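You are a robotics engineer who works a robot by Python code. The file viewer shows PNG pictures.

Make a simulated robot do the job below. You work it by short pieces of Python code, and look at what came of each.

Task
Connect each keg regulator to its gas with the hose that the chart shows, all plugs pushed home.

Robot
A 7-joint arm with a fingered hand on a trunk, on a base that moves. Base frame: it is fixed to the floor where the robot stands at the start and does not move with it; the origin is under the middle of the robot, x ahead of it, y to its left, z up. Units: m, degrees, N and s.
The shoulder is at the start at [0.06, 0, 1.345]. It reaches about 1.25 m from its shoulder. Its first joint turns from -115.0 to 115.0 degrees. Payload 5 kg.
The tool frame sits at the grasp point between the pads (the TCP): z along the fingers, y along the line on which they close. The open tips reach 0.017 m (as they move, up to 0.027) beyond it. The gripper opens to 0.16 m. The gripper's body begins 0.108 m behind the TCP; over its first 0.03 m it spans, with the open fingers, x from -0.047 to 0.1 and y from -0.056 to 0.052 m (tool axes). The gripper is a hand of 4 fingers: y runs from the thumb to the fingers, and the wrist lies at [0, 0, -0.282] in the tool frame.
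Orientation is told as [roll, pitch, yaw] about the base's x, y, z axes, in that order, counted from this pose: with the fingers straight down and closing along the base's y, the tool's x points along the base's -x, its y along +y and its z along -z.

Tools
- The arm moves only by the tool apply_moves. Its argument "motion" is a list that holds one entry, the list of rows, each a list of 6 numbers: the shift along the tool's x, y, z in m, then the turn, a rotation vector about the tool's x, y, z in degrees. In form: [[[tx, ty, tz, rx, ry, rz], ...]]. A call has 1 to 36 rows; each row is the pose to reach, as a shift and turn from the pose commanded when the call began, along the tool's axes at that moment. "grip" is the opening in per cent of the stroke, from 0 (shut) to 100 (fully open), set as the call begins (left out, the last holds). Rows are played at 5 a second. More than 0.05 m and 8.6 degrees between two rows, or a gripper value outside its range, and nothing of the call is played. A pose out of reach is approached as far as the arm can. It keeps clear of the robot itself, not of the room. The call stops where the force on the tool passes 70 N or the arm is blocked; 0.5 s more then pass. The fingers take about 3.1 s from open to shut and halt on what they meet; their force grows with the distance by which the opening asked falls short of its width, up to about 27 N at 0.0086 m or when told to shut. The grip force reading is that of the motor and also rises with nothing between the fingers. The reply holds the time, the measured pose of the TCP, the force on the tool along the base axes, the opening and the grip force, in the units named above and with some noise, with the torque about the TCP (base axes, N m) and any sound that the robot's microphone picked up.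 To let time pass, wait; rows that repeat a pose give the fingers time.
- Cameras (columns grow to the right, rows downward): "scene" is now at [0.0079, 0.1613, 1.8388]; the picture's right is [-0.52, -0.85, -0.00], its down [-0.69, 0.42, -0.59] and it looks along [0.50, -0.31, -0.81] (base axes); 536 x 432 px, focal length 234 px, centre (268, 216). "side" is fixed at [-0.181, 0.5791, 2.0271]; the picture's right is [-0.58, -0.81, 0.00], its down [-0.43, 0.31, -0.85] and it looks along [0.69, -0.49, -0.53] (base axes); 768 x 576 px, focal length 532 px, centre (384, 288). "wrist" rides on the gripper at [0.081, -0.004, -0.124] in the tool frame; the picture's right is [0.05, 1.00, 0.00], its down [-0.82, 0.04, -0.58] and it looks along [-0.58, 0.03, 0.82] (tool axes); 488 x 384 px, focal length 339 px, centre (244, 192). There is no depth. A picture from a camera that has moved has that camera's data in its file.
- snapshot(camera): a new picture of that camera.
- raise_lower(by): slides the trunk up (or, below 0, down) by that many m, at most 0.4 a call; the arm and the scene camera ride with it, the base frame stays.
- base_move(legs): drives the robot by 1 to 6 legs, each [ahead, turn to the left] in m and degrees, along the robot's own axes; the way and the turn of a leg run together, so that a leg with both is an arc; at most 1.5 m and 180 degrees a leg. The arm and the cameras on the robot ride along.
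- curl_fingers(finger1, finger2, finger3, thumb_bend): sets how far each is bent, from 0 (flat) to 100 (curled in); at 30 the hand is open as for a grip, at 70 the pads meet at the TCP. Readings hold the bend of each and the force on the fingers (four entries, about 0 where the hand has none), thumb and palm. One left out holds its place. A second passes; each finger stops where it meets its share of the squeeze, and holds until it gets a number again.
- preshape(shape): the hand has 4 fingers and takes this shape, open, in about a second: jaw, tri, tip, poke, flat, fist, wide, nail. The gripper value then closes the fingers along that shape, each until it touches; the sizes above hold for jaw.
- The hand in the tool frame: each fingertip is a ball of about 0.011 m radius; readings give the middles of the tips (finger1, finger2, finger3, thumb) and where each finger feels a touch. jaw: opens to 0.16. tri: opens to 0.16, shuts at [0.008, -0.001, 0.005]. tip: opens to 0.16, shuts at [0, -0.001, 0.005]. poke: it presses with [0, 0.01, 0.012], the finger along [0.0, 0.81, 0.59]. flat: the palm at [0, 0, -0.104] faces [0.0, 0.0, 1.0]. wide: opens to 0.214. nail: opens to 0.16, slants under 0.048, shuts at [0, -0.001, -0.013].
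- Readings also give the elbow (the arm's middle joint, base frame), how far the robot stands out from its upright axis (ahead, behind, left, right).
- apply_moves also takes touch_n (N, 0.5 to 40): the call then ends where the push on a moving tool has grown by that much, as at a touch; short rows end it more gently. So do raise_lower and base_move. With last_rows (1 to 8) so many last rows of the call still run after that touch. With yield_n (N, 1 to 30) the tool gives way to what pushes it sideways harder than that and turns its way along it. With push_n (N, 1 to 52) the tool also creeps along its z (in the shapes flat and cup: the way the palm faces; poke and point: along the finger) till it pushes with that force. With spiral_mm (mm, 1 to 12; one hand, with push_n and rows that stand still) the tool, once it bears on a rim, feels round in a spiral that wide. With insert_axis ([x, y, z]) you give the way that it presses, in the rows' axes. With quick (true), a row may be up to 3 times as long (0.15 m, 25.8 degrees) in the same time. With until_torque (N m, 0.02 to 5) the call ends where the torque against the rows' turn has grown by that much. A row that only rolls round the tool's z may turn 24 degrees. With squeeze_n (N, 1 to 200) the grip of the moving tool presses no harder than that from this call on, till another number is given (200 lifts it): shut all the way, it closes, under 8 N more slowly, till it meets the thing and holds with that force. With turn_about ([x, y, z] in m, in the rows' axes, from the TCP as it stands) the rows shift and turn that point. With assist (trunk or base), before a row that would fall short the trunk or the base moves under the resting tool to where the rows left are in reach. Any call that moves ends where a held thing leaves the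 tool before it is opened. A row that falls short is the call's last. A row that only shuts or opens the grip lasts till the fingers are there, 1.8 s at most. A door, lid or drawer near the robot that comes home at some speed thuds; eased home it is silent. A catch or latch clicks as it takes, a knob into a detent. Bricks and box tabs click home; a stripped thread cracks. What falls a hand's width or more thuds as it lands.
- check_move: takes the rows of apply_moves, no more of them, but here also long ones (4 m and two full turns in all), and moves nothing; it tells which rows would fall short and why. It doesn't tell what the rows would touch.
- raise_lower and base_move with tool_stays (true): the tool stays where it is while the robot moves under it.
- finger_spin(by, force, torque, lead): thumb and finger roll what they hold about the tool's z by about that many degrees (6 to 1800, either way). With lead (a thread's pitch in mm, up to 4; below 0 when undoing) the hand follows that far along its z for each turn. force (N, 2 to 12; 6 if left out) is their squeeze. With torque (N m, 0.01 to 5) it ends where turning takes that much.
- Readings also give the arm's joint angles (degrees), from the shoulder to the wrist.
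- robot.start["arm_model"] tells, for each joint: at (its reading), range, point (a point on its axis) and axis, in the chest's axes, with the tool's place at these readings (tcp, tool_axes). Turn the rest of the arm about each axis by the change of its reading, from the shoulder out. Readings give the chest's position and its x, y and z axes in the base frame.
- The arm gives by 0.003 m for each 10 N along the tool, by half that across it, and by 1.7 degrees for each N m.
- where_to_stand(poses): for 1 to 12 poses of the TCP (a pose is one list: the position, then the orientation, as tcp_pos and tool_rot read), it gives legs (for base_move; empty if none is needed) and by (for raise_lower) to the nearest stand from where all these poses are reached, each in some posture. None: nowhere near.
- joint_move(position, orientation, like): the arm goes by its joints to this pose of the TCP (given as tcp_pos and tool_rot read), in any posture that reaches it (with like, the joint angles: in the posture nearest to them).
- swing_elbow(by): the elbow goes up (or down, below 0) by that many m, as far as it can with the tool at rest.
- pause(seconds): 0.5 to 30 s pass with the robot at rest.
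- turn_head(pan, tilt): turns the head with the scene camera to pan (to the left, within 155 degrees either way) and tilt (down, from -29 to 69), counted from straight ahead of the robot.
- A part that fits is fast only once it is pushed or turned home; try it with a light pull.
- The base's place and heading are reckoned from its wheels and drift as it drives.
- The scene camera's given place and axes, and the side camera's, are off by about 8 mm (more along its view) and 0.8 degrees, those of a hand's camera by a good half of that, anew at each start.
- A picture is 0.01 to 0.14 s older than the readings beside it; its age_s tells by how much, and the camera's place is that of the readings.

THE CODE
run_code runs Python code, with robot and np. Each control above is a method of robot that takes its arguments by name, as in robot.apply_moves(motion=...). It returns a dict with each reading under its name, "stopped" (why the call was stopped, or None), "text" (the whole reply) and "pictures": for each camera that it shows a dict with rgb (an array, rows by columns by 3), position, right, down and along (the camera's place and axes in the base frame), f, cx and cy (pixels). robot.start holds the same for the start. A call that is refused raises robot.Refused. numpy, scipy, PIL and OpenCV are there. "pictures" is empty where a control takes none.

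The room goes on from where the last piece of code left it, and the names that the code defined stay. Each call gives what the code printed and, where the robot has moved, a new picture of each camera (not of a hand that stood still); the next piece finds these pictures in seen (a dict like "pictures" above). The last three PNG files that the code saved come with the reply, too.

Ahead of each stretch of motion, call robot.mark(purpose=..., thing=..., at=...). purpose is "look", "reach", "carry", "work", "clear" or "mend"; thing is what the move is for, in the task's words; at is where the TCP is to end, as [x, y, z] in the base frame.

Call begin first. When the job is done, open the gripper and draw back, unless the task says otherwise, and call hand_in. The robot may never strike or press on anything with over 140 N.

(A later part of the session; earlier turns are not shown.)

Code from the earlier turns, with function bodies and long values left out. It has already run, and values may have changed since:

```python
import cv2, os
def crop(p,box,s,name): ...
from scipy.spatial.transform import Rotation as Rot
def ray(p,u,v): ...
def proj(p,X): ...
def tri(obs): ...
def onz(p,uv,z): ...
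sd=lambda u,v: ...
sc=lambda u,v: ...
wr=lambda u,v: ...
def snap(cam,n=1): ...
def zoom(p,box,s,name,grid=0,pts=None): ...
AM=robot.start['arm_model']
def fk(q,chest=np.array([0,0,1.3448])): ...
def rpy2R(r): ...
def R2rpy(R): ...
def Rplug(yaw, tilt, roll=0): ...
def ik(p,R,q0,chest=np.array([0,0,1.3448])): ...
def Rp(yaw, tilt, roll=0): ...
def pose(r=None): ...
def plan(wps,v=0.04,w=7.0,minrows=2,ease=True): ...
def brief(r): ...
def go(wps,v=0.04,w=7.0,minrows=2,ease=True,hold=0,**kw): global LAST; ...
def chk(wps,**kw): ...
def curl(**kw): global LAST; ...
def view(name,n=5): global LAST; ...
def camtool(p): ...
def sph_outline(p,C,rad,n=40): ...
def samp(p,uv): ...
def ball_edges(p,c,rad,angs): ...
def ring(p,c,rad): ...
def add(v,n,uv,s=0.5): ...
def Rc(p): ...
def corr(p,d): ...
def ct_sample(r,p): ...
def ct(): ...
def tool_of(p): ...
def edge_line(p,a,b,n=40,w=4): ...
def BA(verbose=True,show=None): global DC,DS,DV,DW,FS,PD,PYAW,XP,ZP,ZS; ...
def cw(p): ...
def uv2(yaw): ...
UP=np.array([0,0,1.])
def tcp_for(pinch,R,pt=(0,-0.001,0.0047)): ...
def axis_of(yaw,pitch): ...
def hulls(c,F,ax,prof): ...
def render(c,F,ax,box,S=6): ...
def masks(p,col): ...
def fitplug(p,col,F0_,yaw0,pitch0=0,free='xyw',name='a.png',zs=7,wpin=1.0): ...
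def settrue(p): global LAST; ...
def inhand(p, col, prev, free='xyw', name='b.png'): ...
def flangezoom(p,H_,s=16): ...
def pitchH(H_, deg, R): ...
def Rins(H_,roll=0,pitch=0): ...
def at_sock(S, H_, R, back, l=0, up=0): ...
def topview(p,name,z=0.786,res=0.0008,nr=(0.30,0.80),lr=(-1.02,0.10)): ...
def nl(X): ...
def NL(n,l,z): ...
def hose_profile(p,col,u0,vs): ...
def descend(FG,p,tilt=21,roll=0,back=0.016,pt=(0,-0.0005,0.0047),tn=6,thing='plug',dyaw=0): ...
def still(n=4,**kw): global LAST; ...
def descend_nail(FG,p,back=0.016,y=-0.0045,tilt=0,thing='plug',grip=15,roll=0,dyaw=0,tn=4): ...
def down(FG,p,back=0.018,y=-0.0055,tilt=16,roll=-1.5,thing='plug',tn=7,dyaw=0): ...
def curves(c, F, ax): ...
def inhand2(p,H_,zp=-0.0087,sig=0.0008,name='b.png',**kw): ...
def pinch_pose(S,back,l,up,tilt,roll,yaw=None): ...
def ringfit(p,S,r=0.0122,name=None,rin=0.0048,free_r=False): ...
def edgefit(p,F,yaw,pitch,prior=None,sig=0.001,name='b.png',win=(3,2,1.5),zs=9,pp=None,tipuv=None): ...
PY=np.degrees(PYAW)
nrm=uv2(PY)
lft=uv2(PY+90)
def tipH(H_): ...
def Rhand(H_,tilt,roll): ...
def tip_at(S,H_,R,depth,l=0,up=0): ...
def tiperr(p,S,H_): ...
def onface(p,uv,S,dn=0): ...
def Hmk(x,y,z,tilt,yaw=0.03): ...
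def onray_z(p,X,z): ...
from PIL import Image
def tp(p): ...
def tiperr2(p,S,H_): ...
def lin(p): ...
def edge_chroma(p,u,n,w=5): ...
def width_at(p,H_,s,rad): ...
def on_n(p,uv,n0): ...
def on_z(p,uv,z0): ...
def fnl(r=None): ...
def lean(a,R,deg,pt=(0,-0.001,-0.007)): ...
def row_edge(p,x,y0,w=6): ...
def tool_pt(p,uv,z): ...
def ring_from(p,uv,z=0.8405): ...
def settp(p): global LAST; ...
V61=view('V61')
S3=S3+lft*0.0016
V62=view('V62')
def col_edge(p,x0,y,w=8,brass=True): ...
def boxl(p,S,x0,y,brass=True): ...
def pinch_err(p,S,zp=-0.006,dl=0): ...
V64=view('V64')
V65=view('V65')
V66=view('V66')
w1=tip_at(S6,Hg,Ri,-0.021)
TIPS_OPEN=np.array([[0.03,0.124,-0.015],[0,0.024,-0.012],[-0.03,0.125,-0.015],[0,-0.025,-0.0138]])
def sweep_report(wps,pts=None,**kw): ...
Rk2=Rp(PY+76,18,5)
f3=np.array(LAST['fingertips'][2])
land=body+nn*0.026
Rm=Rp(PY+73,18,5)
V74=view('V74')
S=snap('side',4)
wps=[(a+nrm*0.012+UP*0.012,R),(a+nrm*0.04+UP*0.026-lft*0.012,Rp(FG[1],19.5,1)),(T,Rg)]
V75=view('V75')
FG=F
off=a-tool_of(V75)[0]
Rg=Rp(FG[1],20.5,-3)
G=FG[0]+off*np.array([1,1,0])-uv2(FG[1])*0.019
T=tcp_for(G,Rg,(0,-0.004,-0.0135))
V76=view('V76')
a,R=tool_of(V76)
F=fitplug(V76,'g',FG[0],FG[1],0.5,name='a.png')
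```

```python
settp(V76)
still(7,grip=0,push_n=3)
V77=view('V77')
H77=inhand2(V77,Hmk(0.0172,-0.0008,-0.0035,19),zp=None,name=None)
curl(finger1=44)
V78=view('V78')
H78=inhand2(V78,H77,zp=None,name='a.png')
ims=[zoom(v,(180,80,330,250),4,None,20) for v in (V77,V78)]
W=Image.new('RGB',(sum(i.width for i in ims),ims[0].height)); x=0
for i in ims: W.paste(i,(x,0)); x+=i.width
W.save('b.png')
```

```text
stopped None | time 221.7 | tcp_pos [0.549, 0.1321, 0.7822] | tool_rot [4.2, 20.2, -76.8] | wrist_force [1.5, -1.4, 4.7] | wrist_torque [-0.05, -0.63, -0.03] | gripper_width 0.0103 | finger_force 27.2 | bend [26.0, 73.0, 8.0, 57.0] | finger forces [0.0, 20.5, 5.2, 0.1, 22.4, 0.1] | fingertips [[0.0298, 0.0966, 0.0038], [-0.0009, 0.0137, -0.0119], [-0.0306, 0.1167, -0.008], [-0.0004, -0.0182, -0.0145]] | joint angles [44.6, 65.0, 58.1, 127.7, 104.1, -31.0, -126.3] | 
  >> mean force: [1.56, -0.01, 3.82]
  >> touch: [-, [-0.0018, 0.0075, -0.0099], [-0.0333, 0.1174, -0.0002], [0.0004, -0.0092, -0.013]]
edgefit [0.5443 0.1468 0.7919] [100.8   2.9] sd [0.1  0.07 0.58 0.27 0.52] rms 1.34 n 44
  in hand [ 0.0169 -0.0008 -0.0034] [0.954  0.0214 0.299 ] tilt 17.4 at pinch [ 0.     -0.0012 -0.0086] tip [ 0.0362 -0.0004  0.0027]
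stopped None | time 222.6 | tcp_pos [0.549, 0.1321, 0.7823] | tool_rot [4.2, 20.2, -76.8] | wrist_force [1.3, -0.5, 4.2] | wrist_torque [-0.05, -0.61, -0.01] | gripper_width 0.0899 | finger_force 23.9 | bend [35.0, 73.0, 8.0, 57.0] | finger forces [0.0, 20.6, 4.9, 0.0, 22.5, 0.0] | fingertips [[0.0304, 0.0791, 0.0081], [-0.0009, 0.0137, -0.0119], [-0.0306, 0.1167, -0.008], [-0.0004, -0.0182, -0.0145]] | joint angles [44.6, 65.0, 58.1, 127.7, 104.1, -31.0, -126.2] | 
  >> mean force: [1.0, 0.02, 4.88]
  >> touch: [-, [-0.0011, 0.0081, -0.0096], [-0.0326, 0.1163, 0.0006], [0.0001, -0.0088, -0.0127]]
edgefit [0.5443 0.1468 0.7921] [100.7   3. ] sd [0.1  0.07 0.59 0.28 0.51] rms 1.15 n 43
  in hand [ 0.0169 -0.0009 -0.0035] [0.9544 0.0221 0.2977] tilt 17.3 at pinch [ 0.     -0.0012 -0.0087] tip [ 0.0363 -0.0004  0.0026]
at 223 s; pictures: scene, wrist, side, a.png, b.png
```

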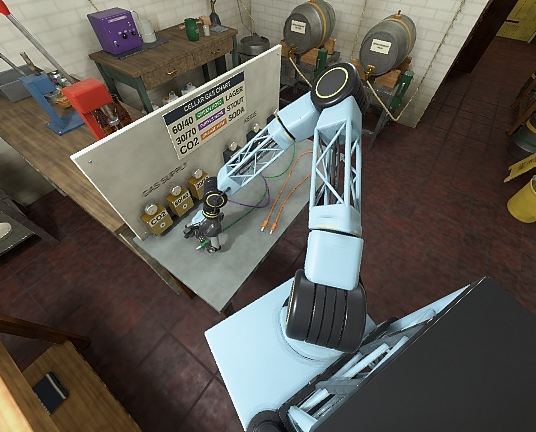

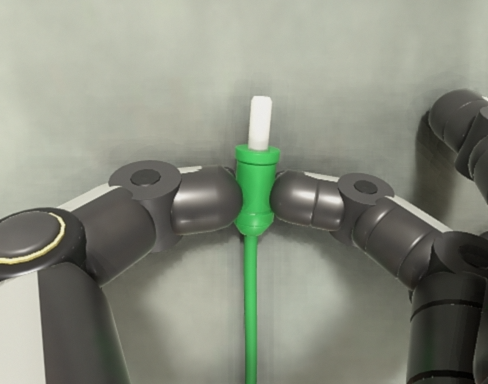

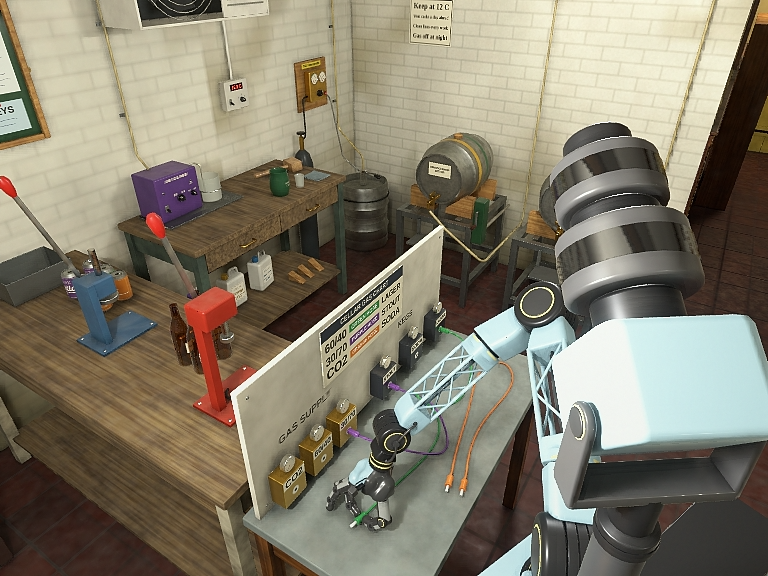

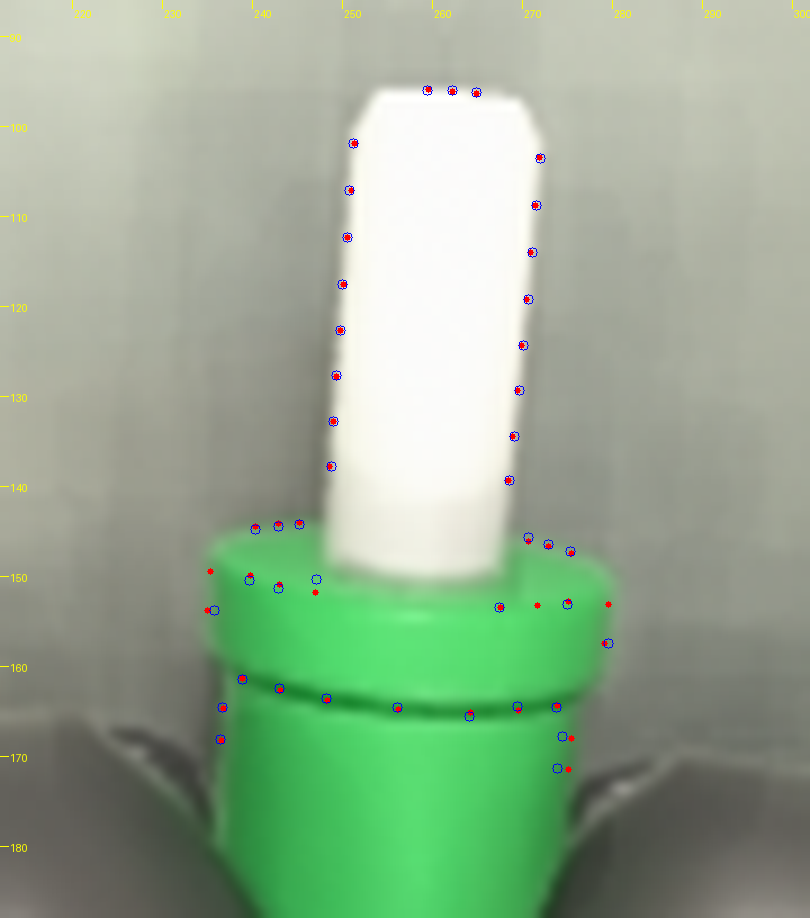

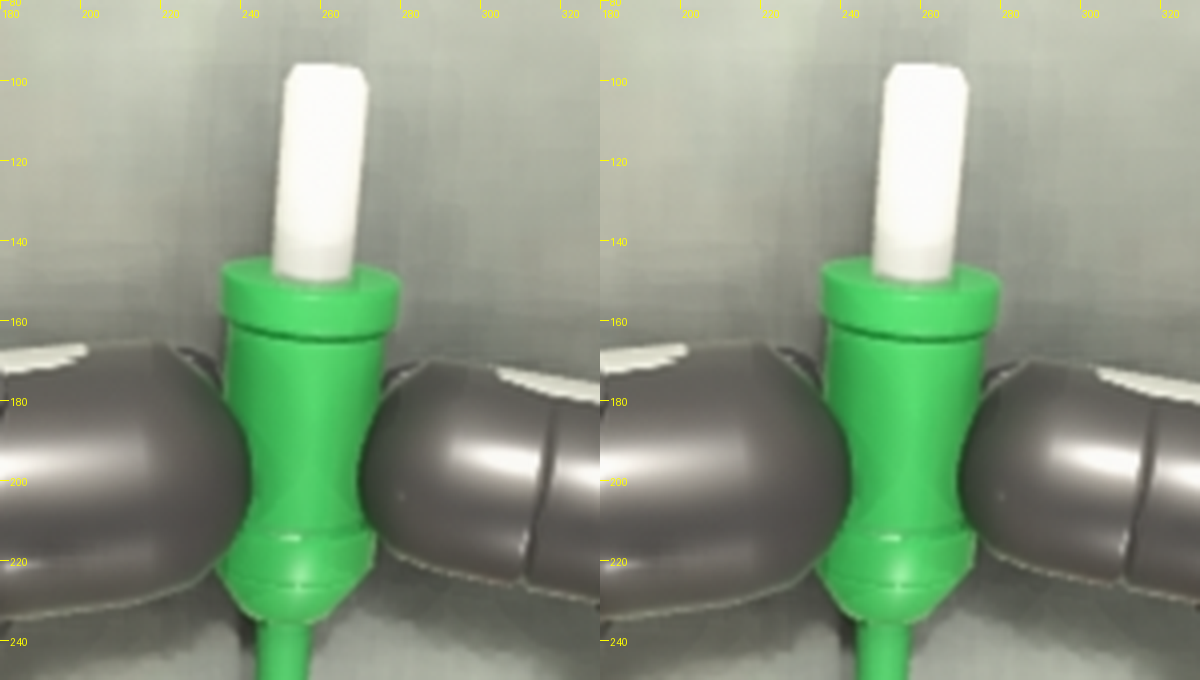

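```python
a,R=settp(V78)
robot.mark(purpose='carry',thing='green hose, second plug',at=[float(x) for x in w1[0]])
go([(a+UP*0.006,R)],minrows=5,ease=False)
V79=view('V79')
H79=inhand2(V79,H78,zp=None,name='a.png')
```

```text
stopped None | time 224.1 | tcp_pos [0.5489, 0.1331, 0.7892] | tool_rot [3.7, 20.3, -77.1] | wrist_force [1.4, 1.1, 3.1] | wrist_torque [-0.03, -0.24, 0.05] | gripper_width 0.0785 | finger_force 19.4 | bend [41.0, 73.0, 11.0, 56.0] | finger forces [0.0, 19.1, 2.2, 0.0, 17.7, 0.0] | fingertips [[0.0306, 0.0695, 0.0069], [0.0003, 0.0144, -0.0113], [-0.0299, 0.1116, -0.0051], [0.0001, -0.0162, -0.0143]] | joint angles [45.1, 65.1, 59.0, 127.5, 105.8, -32.1, -127.4] | 
  >> touch: [-, [0.0013, 0.0064, -0.0035], [-0.0334, 0.1123, 0.0034], [-0.0006, -0.0096, -0.0078]]
edgefit [0.5444 0.1449 0.7915] [104.5   8.6] sd [0.28 0.31 2.15 0.41 0.93] rms 0.92 n 29
  in hand [ 0.0136 -0.0016  0.0011] [ 0.9789 -0.0386  0.2006] tilt 11.6 at pinch [ 0.     -0.001  -0.0017] tip [ 0.0335 -0.0024  0.0052]
at 224 s; pictures: scene, wrist, side, a.png
```

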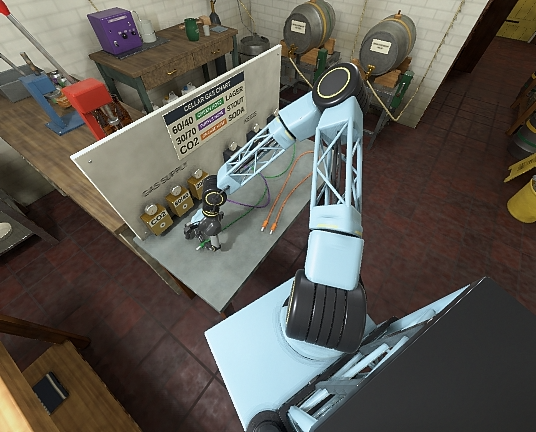

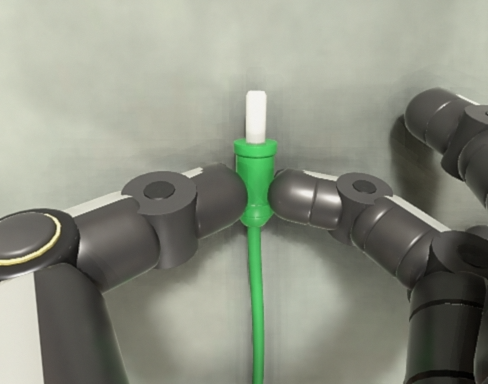

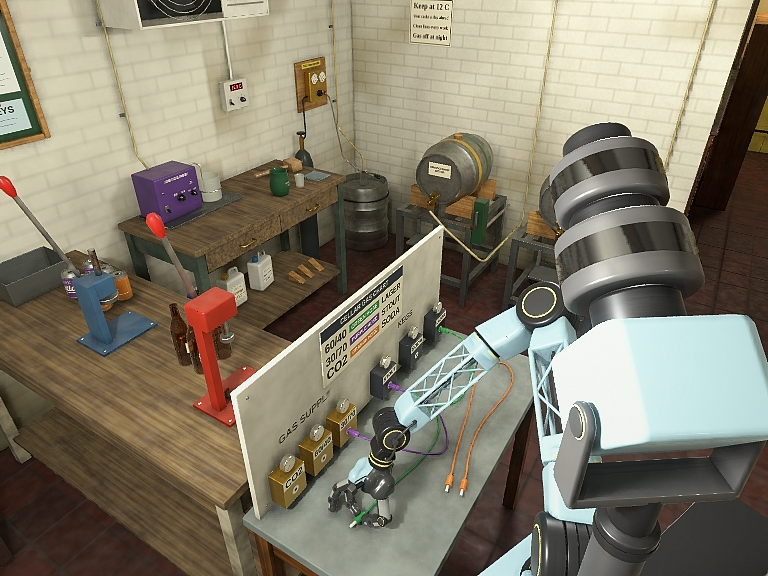

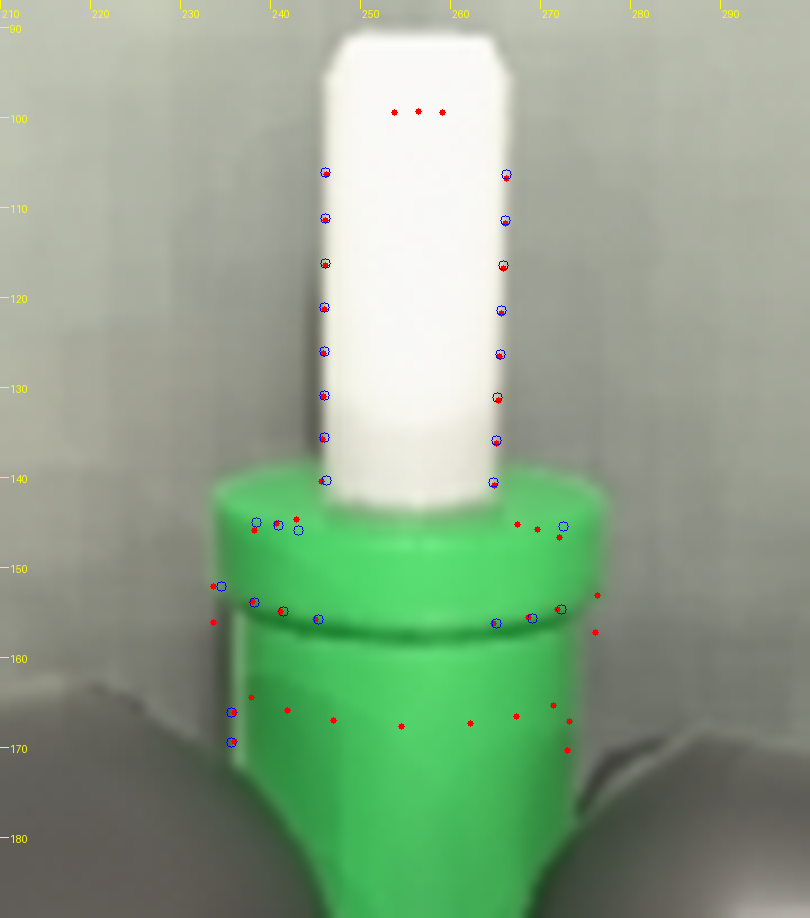

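```python
for z0 in (-0.0005,0.001):
    H79=inhand2(V79,Hmk(0.0172,-0.0018,z0,17.5,-0.035),zp=None,name='a.png')
    print([np.round(x,2) for x in width_at(V79,H79,-0.0022,0.009)])
print([np.round(x,2) for x in width_at(V78,H78,-0.0022,0.009)])
zoom(V79,(130,80,350,280),4,'b.png',20)
```

```text
edgefit [0.5436 0.1481 0.7907] [103.7   4.7] sd [0.11 0.1  0.89 0.3  0.57] rms 1.38 n 45
  in hand [ 0.0165 -0.0018  0.003 ] [ 0.9633 -0.0293  0.2668] tilt 15.5 at pinch [ 0.     -0.0013 -0.0016] tip [ 0.036  -0.0024  0.0084]
[np.float64(42.56), array([39.07, 42.78]), array([-0.91, -2.58])]
edgefit [0.5436 0.1481 0.7907] [103.7   4.7] sd [0.11 0.1  0.88 0.3  0.58] rms 1.39 n 45
  in hand [ 0.0165 -0.0018  0.003 ] [ 0.9632 -0.0293  0.2671] tilt 15.5 at pinch [ 0.     -0.0013 -0.0016] tip [ 0.036  -0.0024  0.0084]
[np.float64(42.57), array([39.07, 42.78]), array([-0.91, -2.59])]
[np.float64(44.25), array([40.45, 43.84]), array([-1.27, -2.52])]
at 224 s; pictures: a.png, b.png
```

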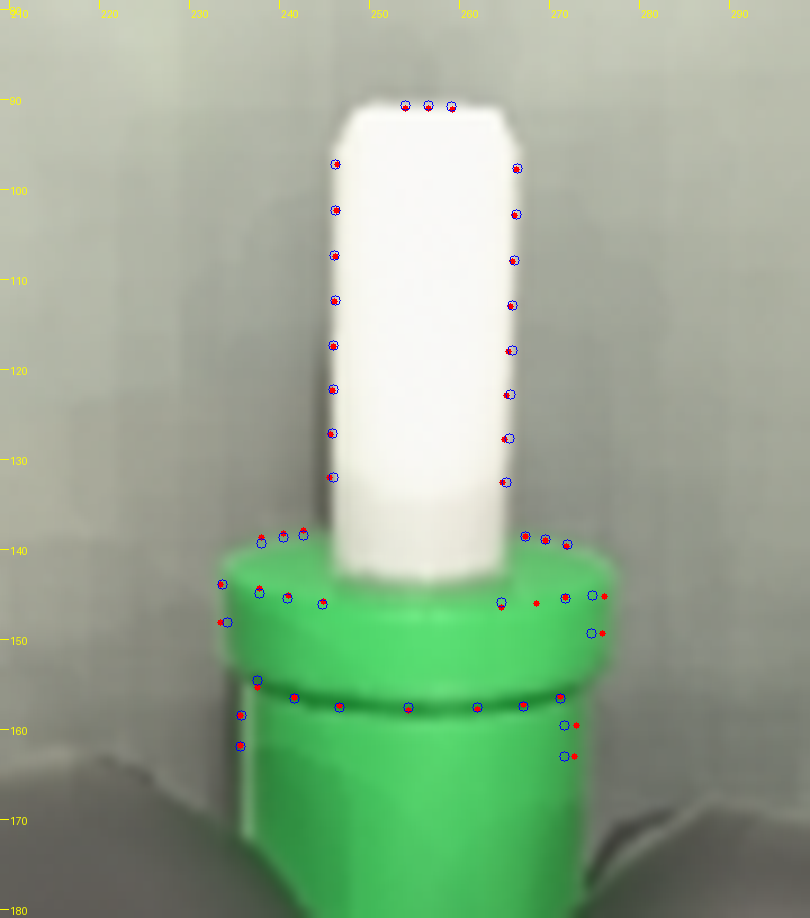

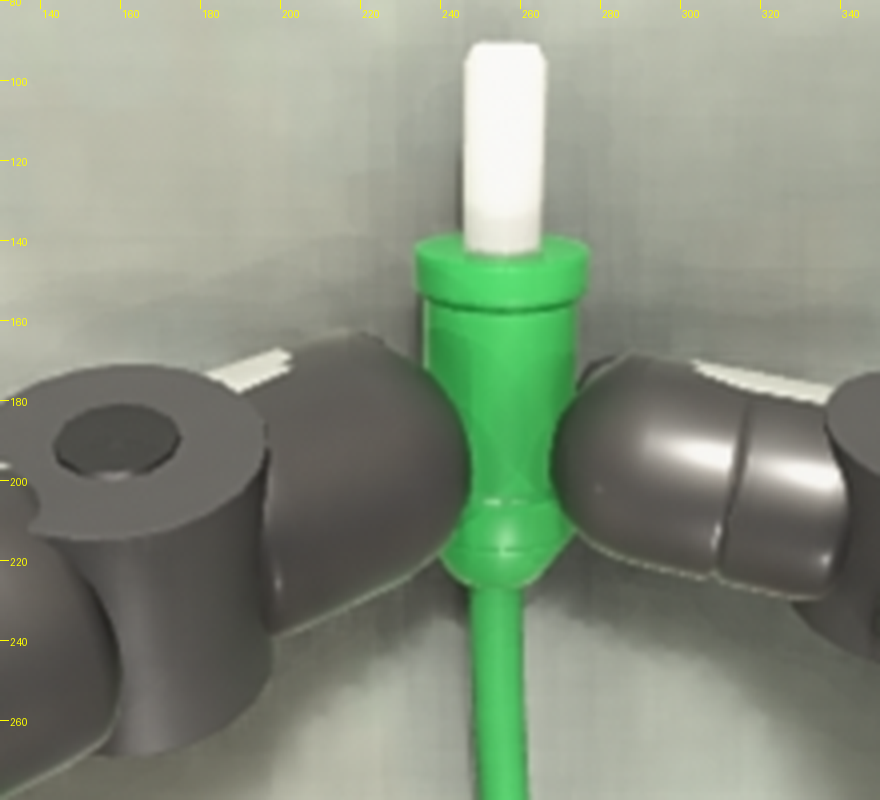

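```python
S=snap('side',5); Sc=corr(S,DS); a,R=pose()
pts=[a+R@np.array(q) for q in [(0.081,-0.004,-0.124),(0.1,-0.004,-0.133),(0,0,0),(0,0,-0.108),(-0.047,0,-0.12),(0.03,0.07,0.007),(0,0,-0.282)]]
uv=[proj(Sc,X) for X in pts]; print(np.round(uv,1))
bx=(315,410,425,545); im=np.array(zoom(S,bx,8,None,10))
for i,u in enumerate(uv):
    c=tuple(np.round((u-bx[:2])*8).astype(int)); cv2.circle(im,c,5,(255,0,0),2); cv2.putText(im,str(i),(c[0]+6,c[1]),0,0.7,(255,0,0),2)
Image.fromarray(im).save('a.png')
S2=snap('scene',5); uv=[proj(S2,X) for X in pts]
bx=(175,180,245,265); im=np.array(zoom(S2,bx,12,None,10))
for i,u in enumerate(uv):
    c=tuple(np.round((u-bx[:2])*12).astype(int)); cv2.circle(im,c,5,(255,0,0),2); cv2.putText(im,str(i),(c[0]+6,c[1]),0,0.7,(255,0,0),2)
Image.fromarray(im).save('b.png')
```

```text
[[352.2 494.2]
 [347.8 494.2]
 [359.5 519. ]
 [370.9 486.1]
 [383.9 475.8]
 [332.4 508.4]
 [390.6 429.3]]
at 224 s; pictures: a.png, b.png
```

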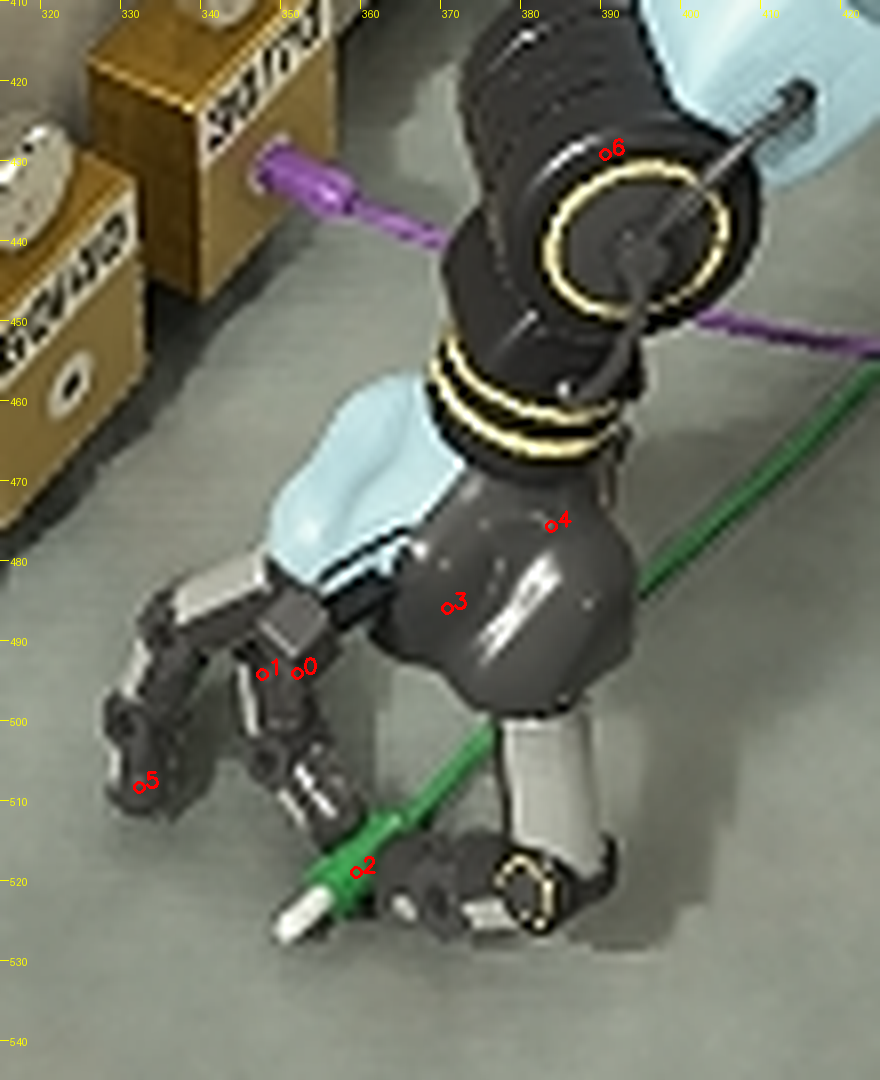

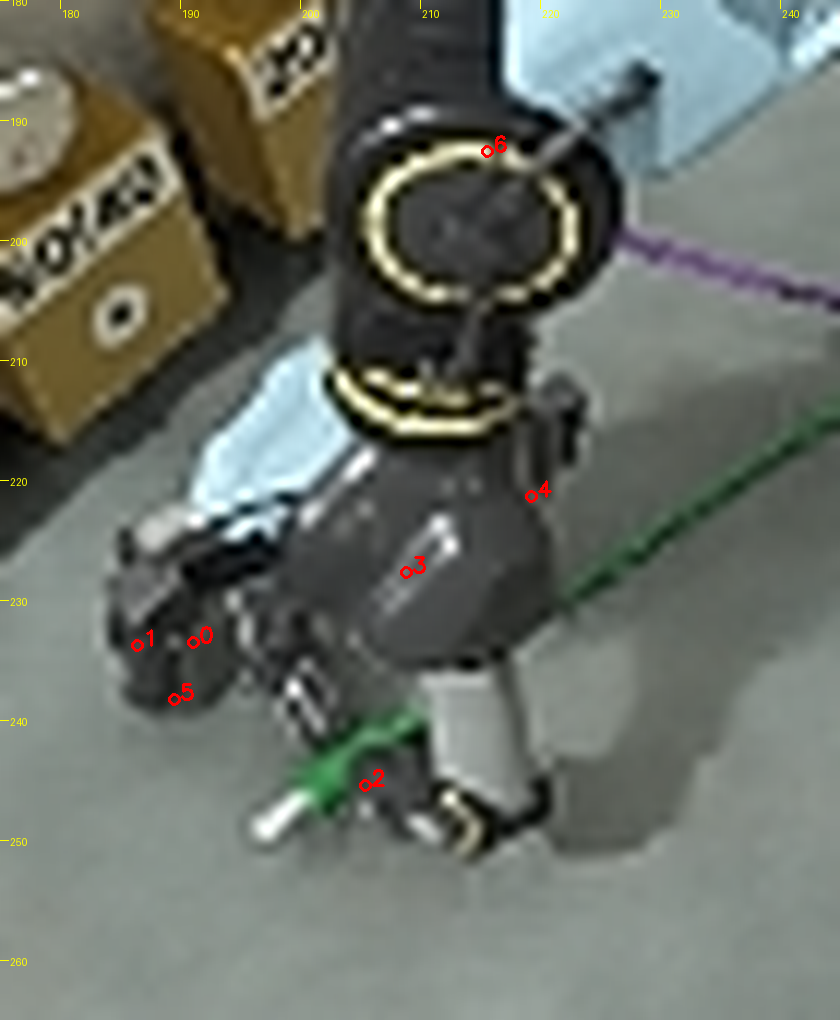

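```python
S6=NL(0.7265,-0.1612,0.8405)
Ht=Hmk(0.0165,-0.001,-0.0015,25,0)
for nm,Sx in (('6040',S6),('CO2',NL(0.727,-0.041,0.8405))):
    for th,dep in ((26,-0.02),(31,0.02)):
        w=tip_at(Sx,Ht,Rhand(Ht,th,-40),dep)
        p0,Ra=pose(); row=[float(x) for x in np.r_[Ra.T@(w[0]-p0),Rot.from_matrix(Ra.T@w[1]).as_rotvec(degrees=True)]]
        print(nm,th,robot.check_move(motion=[[row]])['text'])
print([j['range'] for j in AM['joints']] if 'joints' in AM else AM)
# gauge size and place, from the pictures taken at 30/70
def gauge_fit():
    obs=[(V65,(295.7,110)),(V65,(292,175)),(V64,(297.5,70)),(V62,(305,90)),(V61,(333,50)),(V66,(295,110))]
    out=[]
    for p,uv in obs:
        c=cw(p); o,d=ray(c,*uv); o=nl(o)-nl(S3)+nl(tp(p)[0])-nl(tool_of(p)[0]); d=nl(d); nn=np.array([-d[2],d[1]]); nn/=np.linalg.norm(nn)
        out.append([round(abs((np.array([0,zc])-o[1:])@nn),4) for zc in (0.085,0.09,0.095)])
    print(out)
gauge_fit()
for z in (0.935,0.945): print([ (on_z(V65,uv,z)-nl(S3)).round(4) for uv in [(400,236),(400,215),(400,103),(400,90)]])
```

```text
6040 26 every row is in reach
fingertips at the last pose, as now bent (base frame): [[0.731, 0.072, 0.88], [0.682, 0.099, 0.847], [0.694, 0.009, 0.896], [0.671, 0.121, 0.83]]
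6040 31 every row is in reach
fingertips at the last pose, as now bent (base frame): [[0.768, 0.087, 0.879], [0.719, 0.113, 0.844], [0.734, 0.022, 0.892], [0.708, 0.135, 0.827]]
CO2 26 every row is in reach
fingertips at the last pose, as now bent (base frame): [[0.685, 0.183, 0.88], [0.636, 0.21, 0.848], [0.648, 0.12, 0.897], [0.625, 0.233, 0.831]]
CO2 31 every row is in reach
fingertips at the last pose, as now bent (base frame): [[0.722, 0.198, 0.88], [0.673, 0.224, 0.845], [0.688, 0.133, 0.892], [0.662, 0.246, 0.828]]
{'at': [88.06, 15.72, 34.57, 123.15, -12.72, 44.51, -135.38], 'range': [[-112.0, 112.0], [-18.0, 155.0], [-147.0, 147.0], [2.0, 147.0], [-164.0, 164.0], [-115.0, 115.0], [-172.0, 172.0]], 'point': [[0.06, 0.0001, -0.0999], [0.06, 0.0001, 0.0001], [0.0613, -0.0404, 0.1442], [0.0902, -0.1684, 0.471], [0.1771, -0.27, 0.3954], [0.3314, -0.4265, 0.172], [0.3313, -0.4265, 0.102]], 'axis': [[0.0, -0.0001, -1.0], [0.9994, 0.0338, 0.0], [0.0091, -0.2706, 0.9626], [0.8045, 0.5737, 0.1537], [0.4922, -0.4993, -0.7131], [0.7116, 0.7026, -0.0007], [-0.0004, -0.0006, -1.0]], 'slides': [False, False, False, False, False, False, False], 'tcp': [0.3312, -0.4266, -0.1098], 'tool_axes': [[-1.0, -0.0002, 0.0004], [-0.0002, 1.0, -0.0006], [-0.0004, -0.0006, -1.0]]}
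[[np.float64(0.0182), np.float64(0.0202), np.float64(0.0222)], [np.float64(0.0181), np.float64(0.0201), np.float64(0.0222)], [np.float64(0.0183), np.float64(0.0204), np.float64(0.0224)], [np.float64(0.0163), np.float64(0.0184), np.float64(0.0206)], [np.float64(0.0171), np.float64(0.0195), np.float64(0.022)], [np.float64(0.0171), np.float64(0.0192), np.float64(0.0212)]]
[array([0.0033, 0.0037, 0.0945]), array([0.0069, 0.0044, 0.0945]), array([0.0237, 0.0073, 0.0945]), array([0.0255, 0.0076, 0.0945])]
[array([0.0083, 0.0129, 0.1045]), array([0.011 , 0.0133, 0.1045]), array([0.0238, 0.0156, 0.1045]), array([0.0251, 0.0158, 0.1045])]
at 224 s; pictures: scene, wrist, side
```

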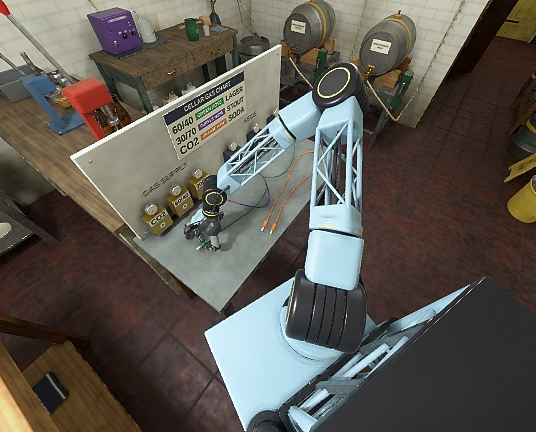

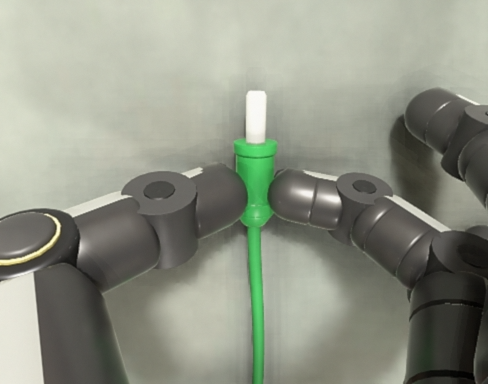

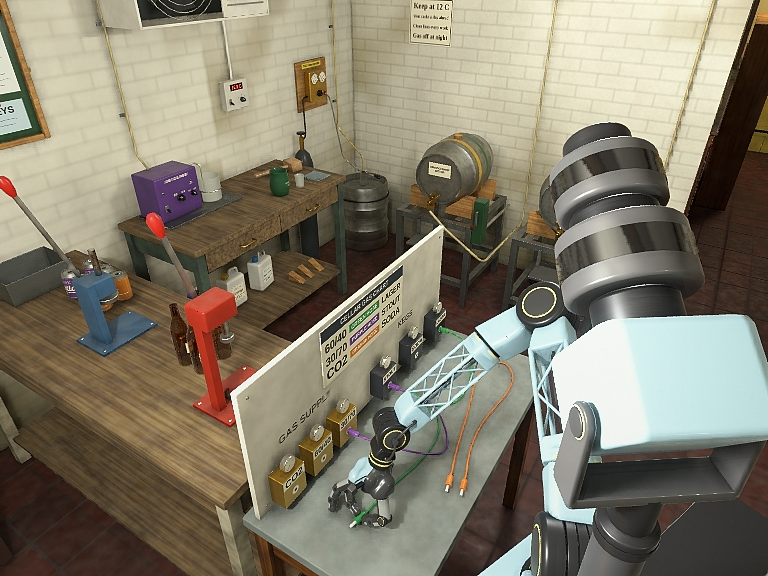

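```python
a,R=settp(V79)
FG=(a+R@H79[0],103.0,0.5); FG[0][2]=0.7895
Rg=Rp(102.5,26,-4.5); G=FG[0]-uv2(FG[1])*0.019; G[2]=0.7935; T=tcp_for(G,Rg,(0,-0.003,-0.0135))
robot.mark(purpose='mend',thing='green hose, second plug (grip anew)',at=[float(x) for x in T])
still(4,grip=16)
V80=view('V80'); a,R=tool_of(V80)
F=fitplug(V80,'g',FG[0],FG[1],0.5,name='a.png'); F=fitplug(V80,'g',F[0],F[1],0.5,name='a.png'); print(F,nl(F[0]),R.T@(F[0]-a),R.T@axis_of(F[1],F[2]))
```

```text
stopped None | time 225.6 | tcp_pos [0.5483, 0.1336, 0.7872] | tool_rot [3.2, 20.3, -77.2] | wrist_force [0.2, 0.2, -0.6] | wrist_torque [0.0, -0.02, 0.0] | gripper_width 0.0286 | finger_force 0.2 | bend [2.0, 67.0, 2.0, 54.0] | finger forces [0.1, 0.0, 0.0, 0.0, 0.0, 0.1] | fingertips [[0.0297, 0.1236, -0.0132], [0.0004, 0.0268, -0.0116], [-0.0303, 0.1243, -0.0153], [0.0, -0.0252, -0.0139]] | joint angles [45.1, 65.4, 59.1, 127.3, 106.4, -32.5, -127.8] | 
  >> mean force: [0.75, -0.12, 3.78]
(array([0.5402, 0.1482, 0.7895]), np.float64(99.20991611992413), np.float64(0.5)) [ 0.5555 -0.0719  0.7895] [ 0.0156 -0.0053  0.0027] [0.9382 0.0419 0.3435]
at 226 s; pictures: scene, wrist, side, a.png
```

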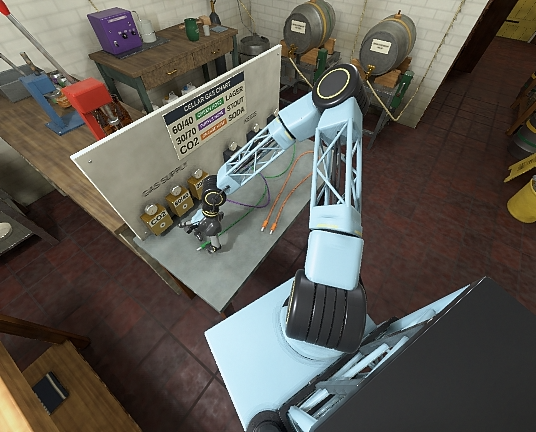

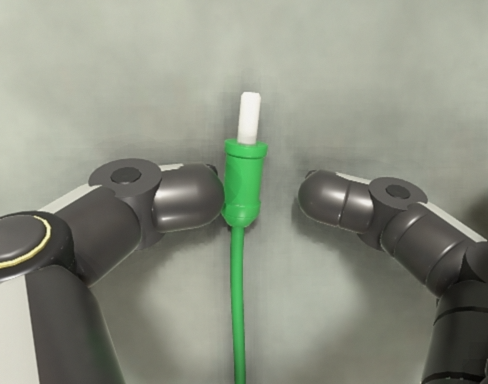

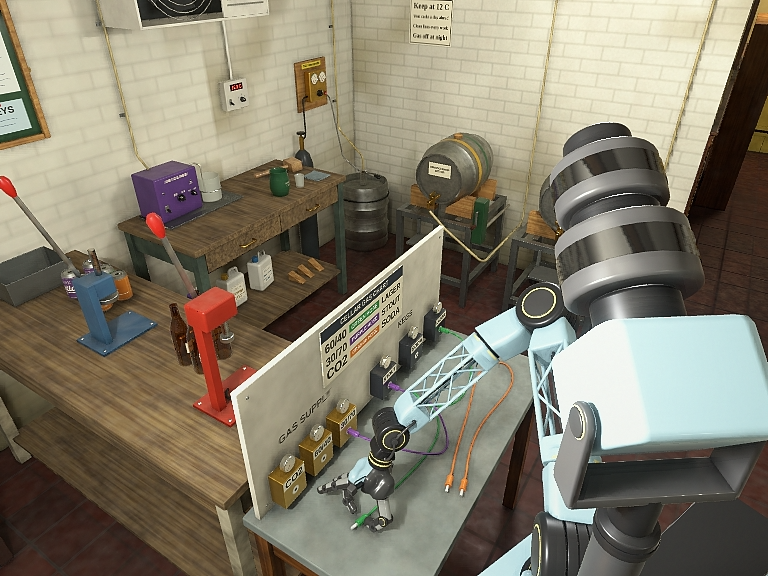

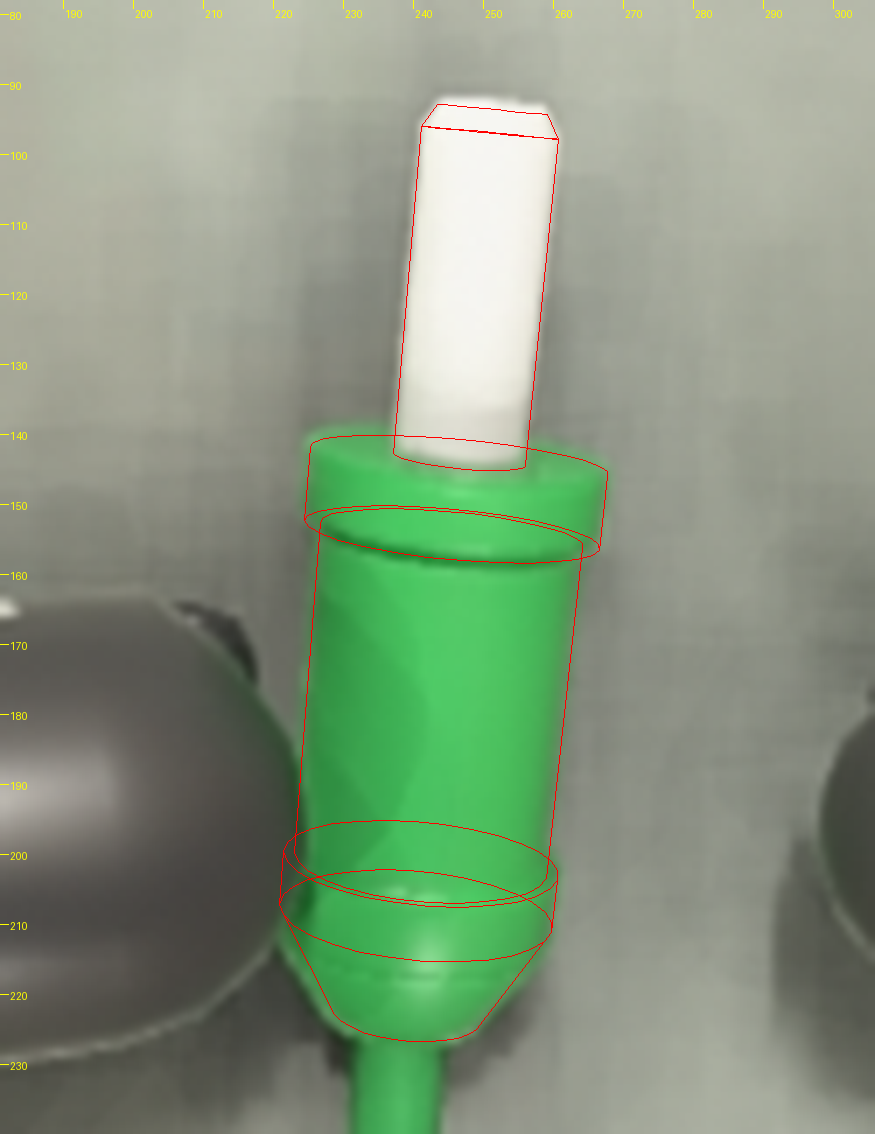

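```python
FG=F
a,R=settp(V80); off=a-tool_of(V80)[0]; print(off)
Rg=Rp(FG[1]+0.5,26,-4.5); G=FG[0]+off*np.array([1,1,0])-uv2(FG[1])*0.0192; G[2]=0.7935; T=tcp_for(G,Rg,(0,-0.003,-0.0135))
print(nl(T),nl(a))
go([(T+UP*0.005,Rg),(T-UP*0.007,Rg)],v=0.004,w=2,touch_n=7,ease=False)
V81=view('V81'); a,R=tool_of(V81)
F=fitplug(V81,'g',FG[0],FG[1],0.5,name='a.png'); print(F,nl(F[0]),R.T@(F[0]-a),R.T@axis_of(F[1],F[2]))
```

```text
[-0.0003 -0.0003  0.0002]
[ 0.5559 -0.0859  0.7816] [ 0.5575 -0.0884  0.7871]
stopped stopped in row 6: the force on the tool changed by as much as was asked; the commanded pose now lies on the row's line, as far along as the tool got | time 227.4 | tcp_pos [0.5455, 0.1351, 0.7838] | tool_rot [4.8, 25.8, -78.0] | wrist_force [-0.4, -0.8, 1.2] | wrist_torque [0.01, 0.05, 0.02] | gripper_width 0.0266 | finger_force 0.1 | bend [2.0, 69.0, 2.0, 54.0] | finger forces [0.0, 0.0, 0.1, 0.0, 1.4, 0.1] | fingertips [[0.0297, 0.1246, -0.0148], [0.0008, 0.0237, -0.0116], [-0.0303, 0.1243, -0.0153], [0.0, -0.0252, -0.0139]] | joint angles [48.7, 68.3, 59.5, 128.0, 106.1, -29.2, -129.9] | 
  >> touch: [-, -, -, [-0.0084, -0.0264, -0.0023]]
  >> stopped in row 6: the force on the tool changed by as much as was asked; the commanded pose now lies on the row's line, as far along as the tool got
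(array([0.5402, 0.1468, 0.7895]), np.float64(98.83169299044881), np.float64(0.5)) [ 0.555  -0.0732  0.7895] [ 0.015  -0.0025 -0.0001] [0.9032 0.0185 0.4288]
at 227 s; pictures: scene, wrist, side, a.png
```

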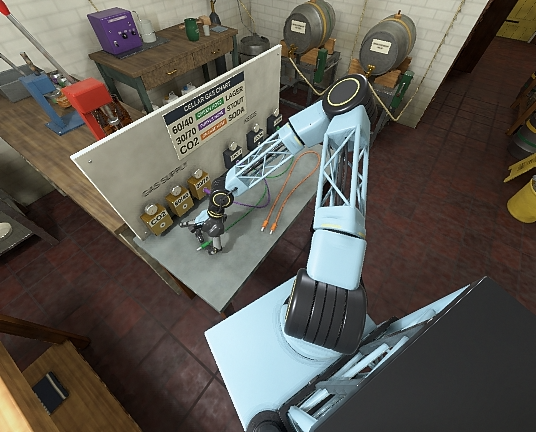

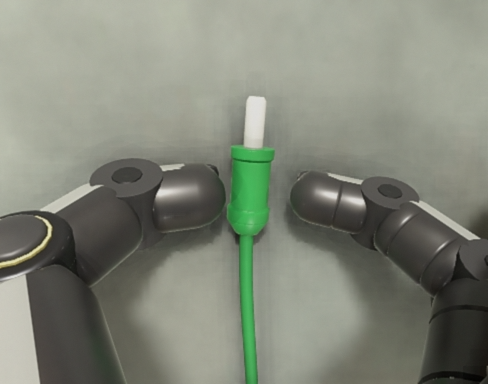

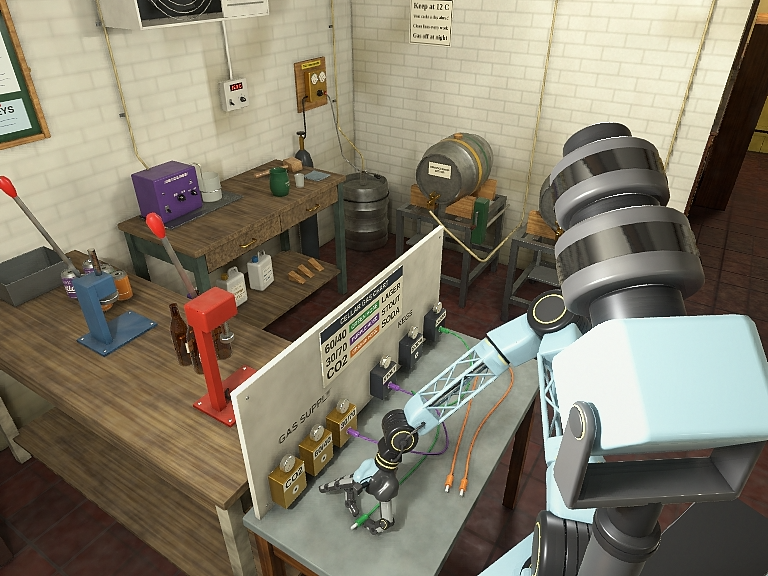

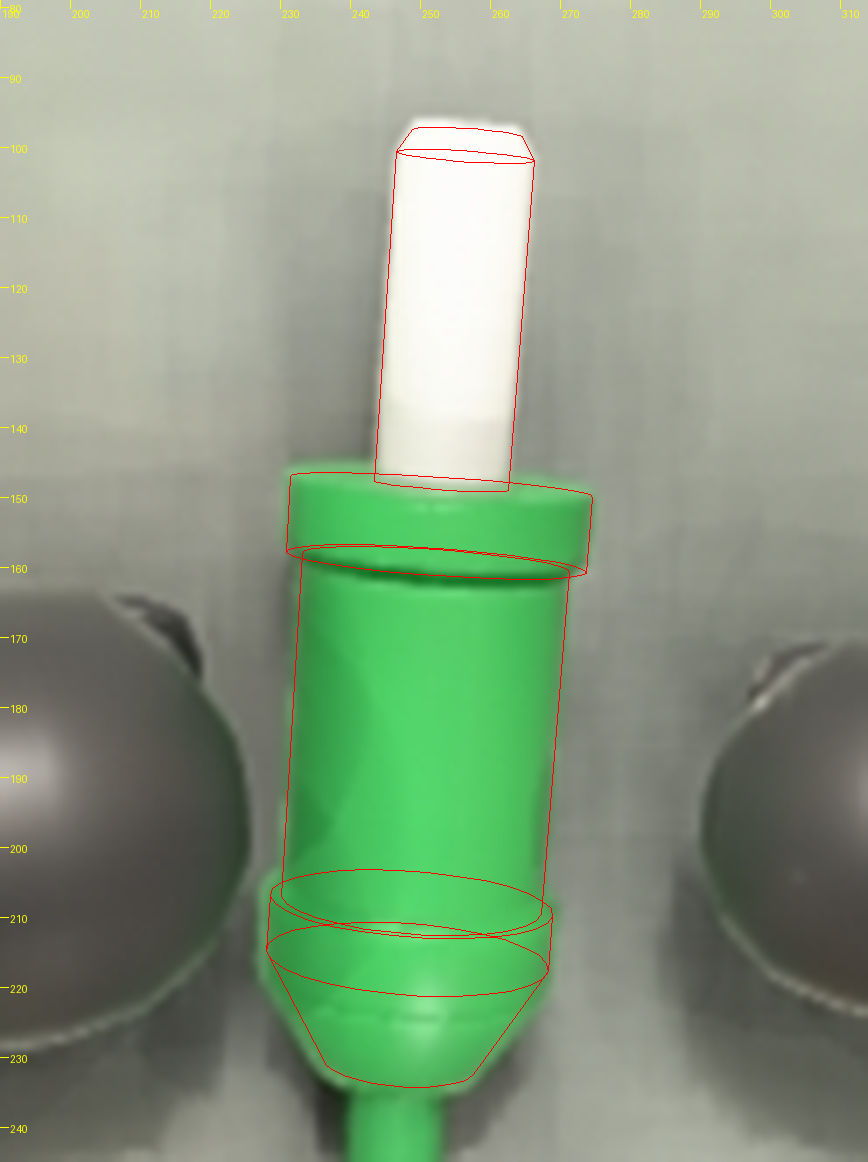

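```python
settp(V81)
still(7,grip=0,push_n=4)
V82=view('V82')
H82=inhand2(V82,Hmk(0.0152,-0.0008,-0.0005,24),zp=None,name=None)
curl(finger1=34)
a,R=pose()
robot.mark(purpose='carry',thing='green hose, second plug',at=[float(x) for x in w1[0]])
go([(a+UP*0.009,R)],minrows=6,ease=False)
V83=view('V83')
H83=inhand2(V83,H82,zp=None,name='a.png')
ims=[zoom(v,(140,80,330,250),4,None,20) for v in (V82,V83)]
W=Image.new('RGB',(sum(i.width for i in ims),ims[0].height)); x=0
for i in ims: W.paste(i,(x,0)); x+=i.width
W.save('b.png')
```

```text
stopped None | time 230.2 | tcp_pos [0.5459, 0.136, 0.7844] | tool_rot [5.9, 25.7, -77.7] | wrist_force [0.9, -0.2, 3.9] | wrist_torque [-0.07, -0.56, -0.11] | gripper_width 0.0098 | finger_force 27.6 | bend [27.0, 73.0, 8.0, 57.0] | finger forces [0.0, 20.8, 4.6, 0.0, 21.8, 0.1] | fingertips [[0.0302, 0.0935, 0.0038], [0.0, 0.0131, -0.011], [-0.0303, 0.117, -0.0091], [-0.0004, -0.0181, -0.0154]] | joint angles [48.6, 68.0, 59.1, 128.3, 104.6, -27.9, -128.9] | 
  >> mean force: [1.17, -0.59, 4.01]
  >> touch: [-, [0.0027, 0.007, -0.0067], [-0.0332, 0.1173, -0.0011], [0.0014, -0.0103, -0.0093]]
edgefit [0.5421 0.1482 0.7926] [99.6  2.3] sd [0.11 0.04 0.61 0.27 0.36] rms 0.67 n 44
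  in hand [ 0.0166 -0.0012 -0.0026] [0.916  0.0069 0.4011] tilt 23.7 at pinch [ 0.     -0.0014 -0.0098] tip [ 0.0352 -0.0011  0.0056]
stopped None | time 231.1 | tcp_pos [0.546, 0.1359, 0.7845] | tool_rot [6.1, 25.7, -77.6] | wrist_force [1.5, -0.5, 5.0] | wrist_torque [-0.02, -0.6, -0.1] | gripper_width 0.0952 | finger_force 24.0 | bend [33.0, 73.0, 8.0, 57.0] | finger forces [0.0, 20.8, 4.9, 0.0, 21.8, 0.1] | fingertips [[0.0305, 0.0852, 0.0062], [0.0, 0.0131, -0.011], [-0.0306, 0.1166, -0.0078], [-0.0004, -0.0181, -0.0154]] | joint angles [48.6, 67.9, 59.0, 128.4, 104.4, -27.8, -128.7] | 
  >> mean force: [1.0, -0.99, 5.02]
  >> touch: [-, [0.0023, 0.0073, -0.0076], [-0.0339, 0.1164, -0.0007], [0.0022, -0.0101, -0.0087]]
stopped None | time 232.6 | tcp_pos [0.545, 0.1362, 0.7904] | tool_rot [4.9, 26.0, -78.0] | wrist_force [-1.0, -0.1, 0.2] | wrist_torque [0.0, -0.02, -0.02] | gripper_width 0.0928 | finger_force 21.3 | bend [34.0, 73.0, 13.0, 57.0] | finger forces [0.1, 20.8, 0.3, 0.0, 21.8, 0.1] | fingertips [[0.0305, 0.0823, 0.0065], [0.0, 0.0131, -0.011], [-0.0298, 0.1118, -0.0046], [-0.0004, -0.0181, -0.0154]] | joint angles [49.3, 68.2, 60.5, 128.1, 106.9, -29.6, -130.4] | 
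  >> touch: [-, [0.0024, 0.0069, -0.0069], -, [0.0026, -0.0096, -0.0093]]
edgefit [0.5414 0.1487 0.798 ] [100.    2.9] sd [0.13 0.04 0.81 0.27 0.37] rms 0.75 n 46
  in hand [ 0.0159 -0.0011 -0.0012] [0.9203 0.0004 0.3913] tilt 23.0 at pinch [ 0.     -0.0011 -0.0079] tip [ 0.0346 -0.001   0.0068]
at 233 s; pictures: scene, wrist, side, a.png, b.png
```

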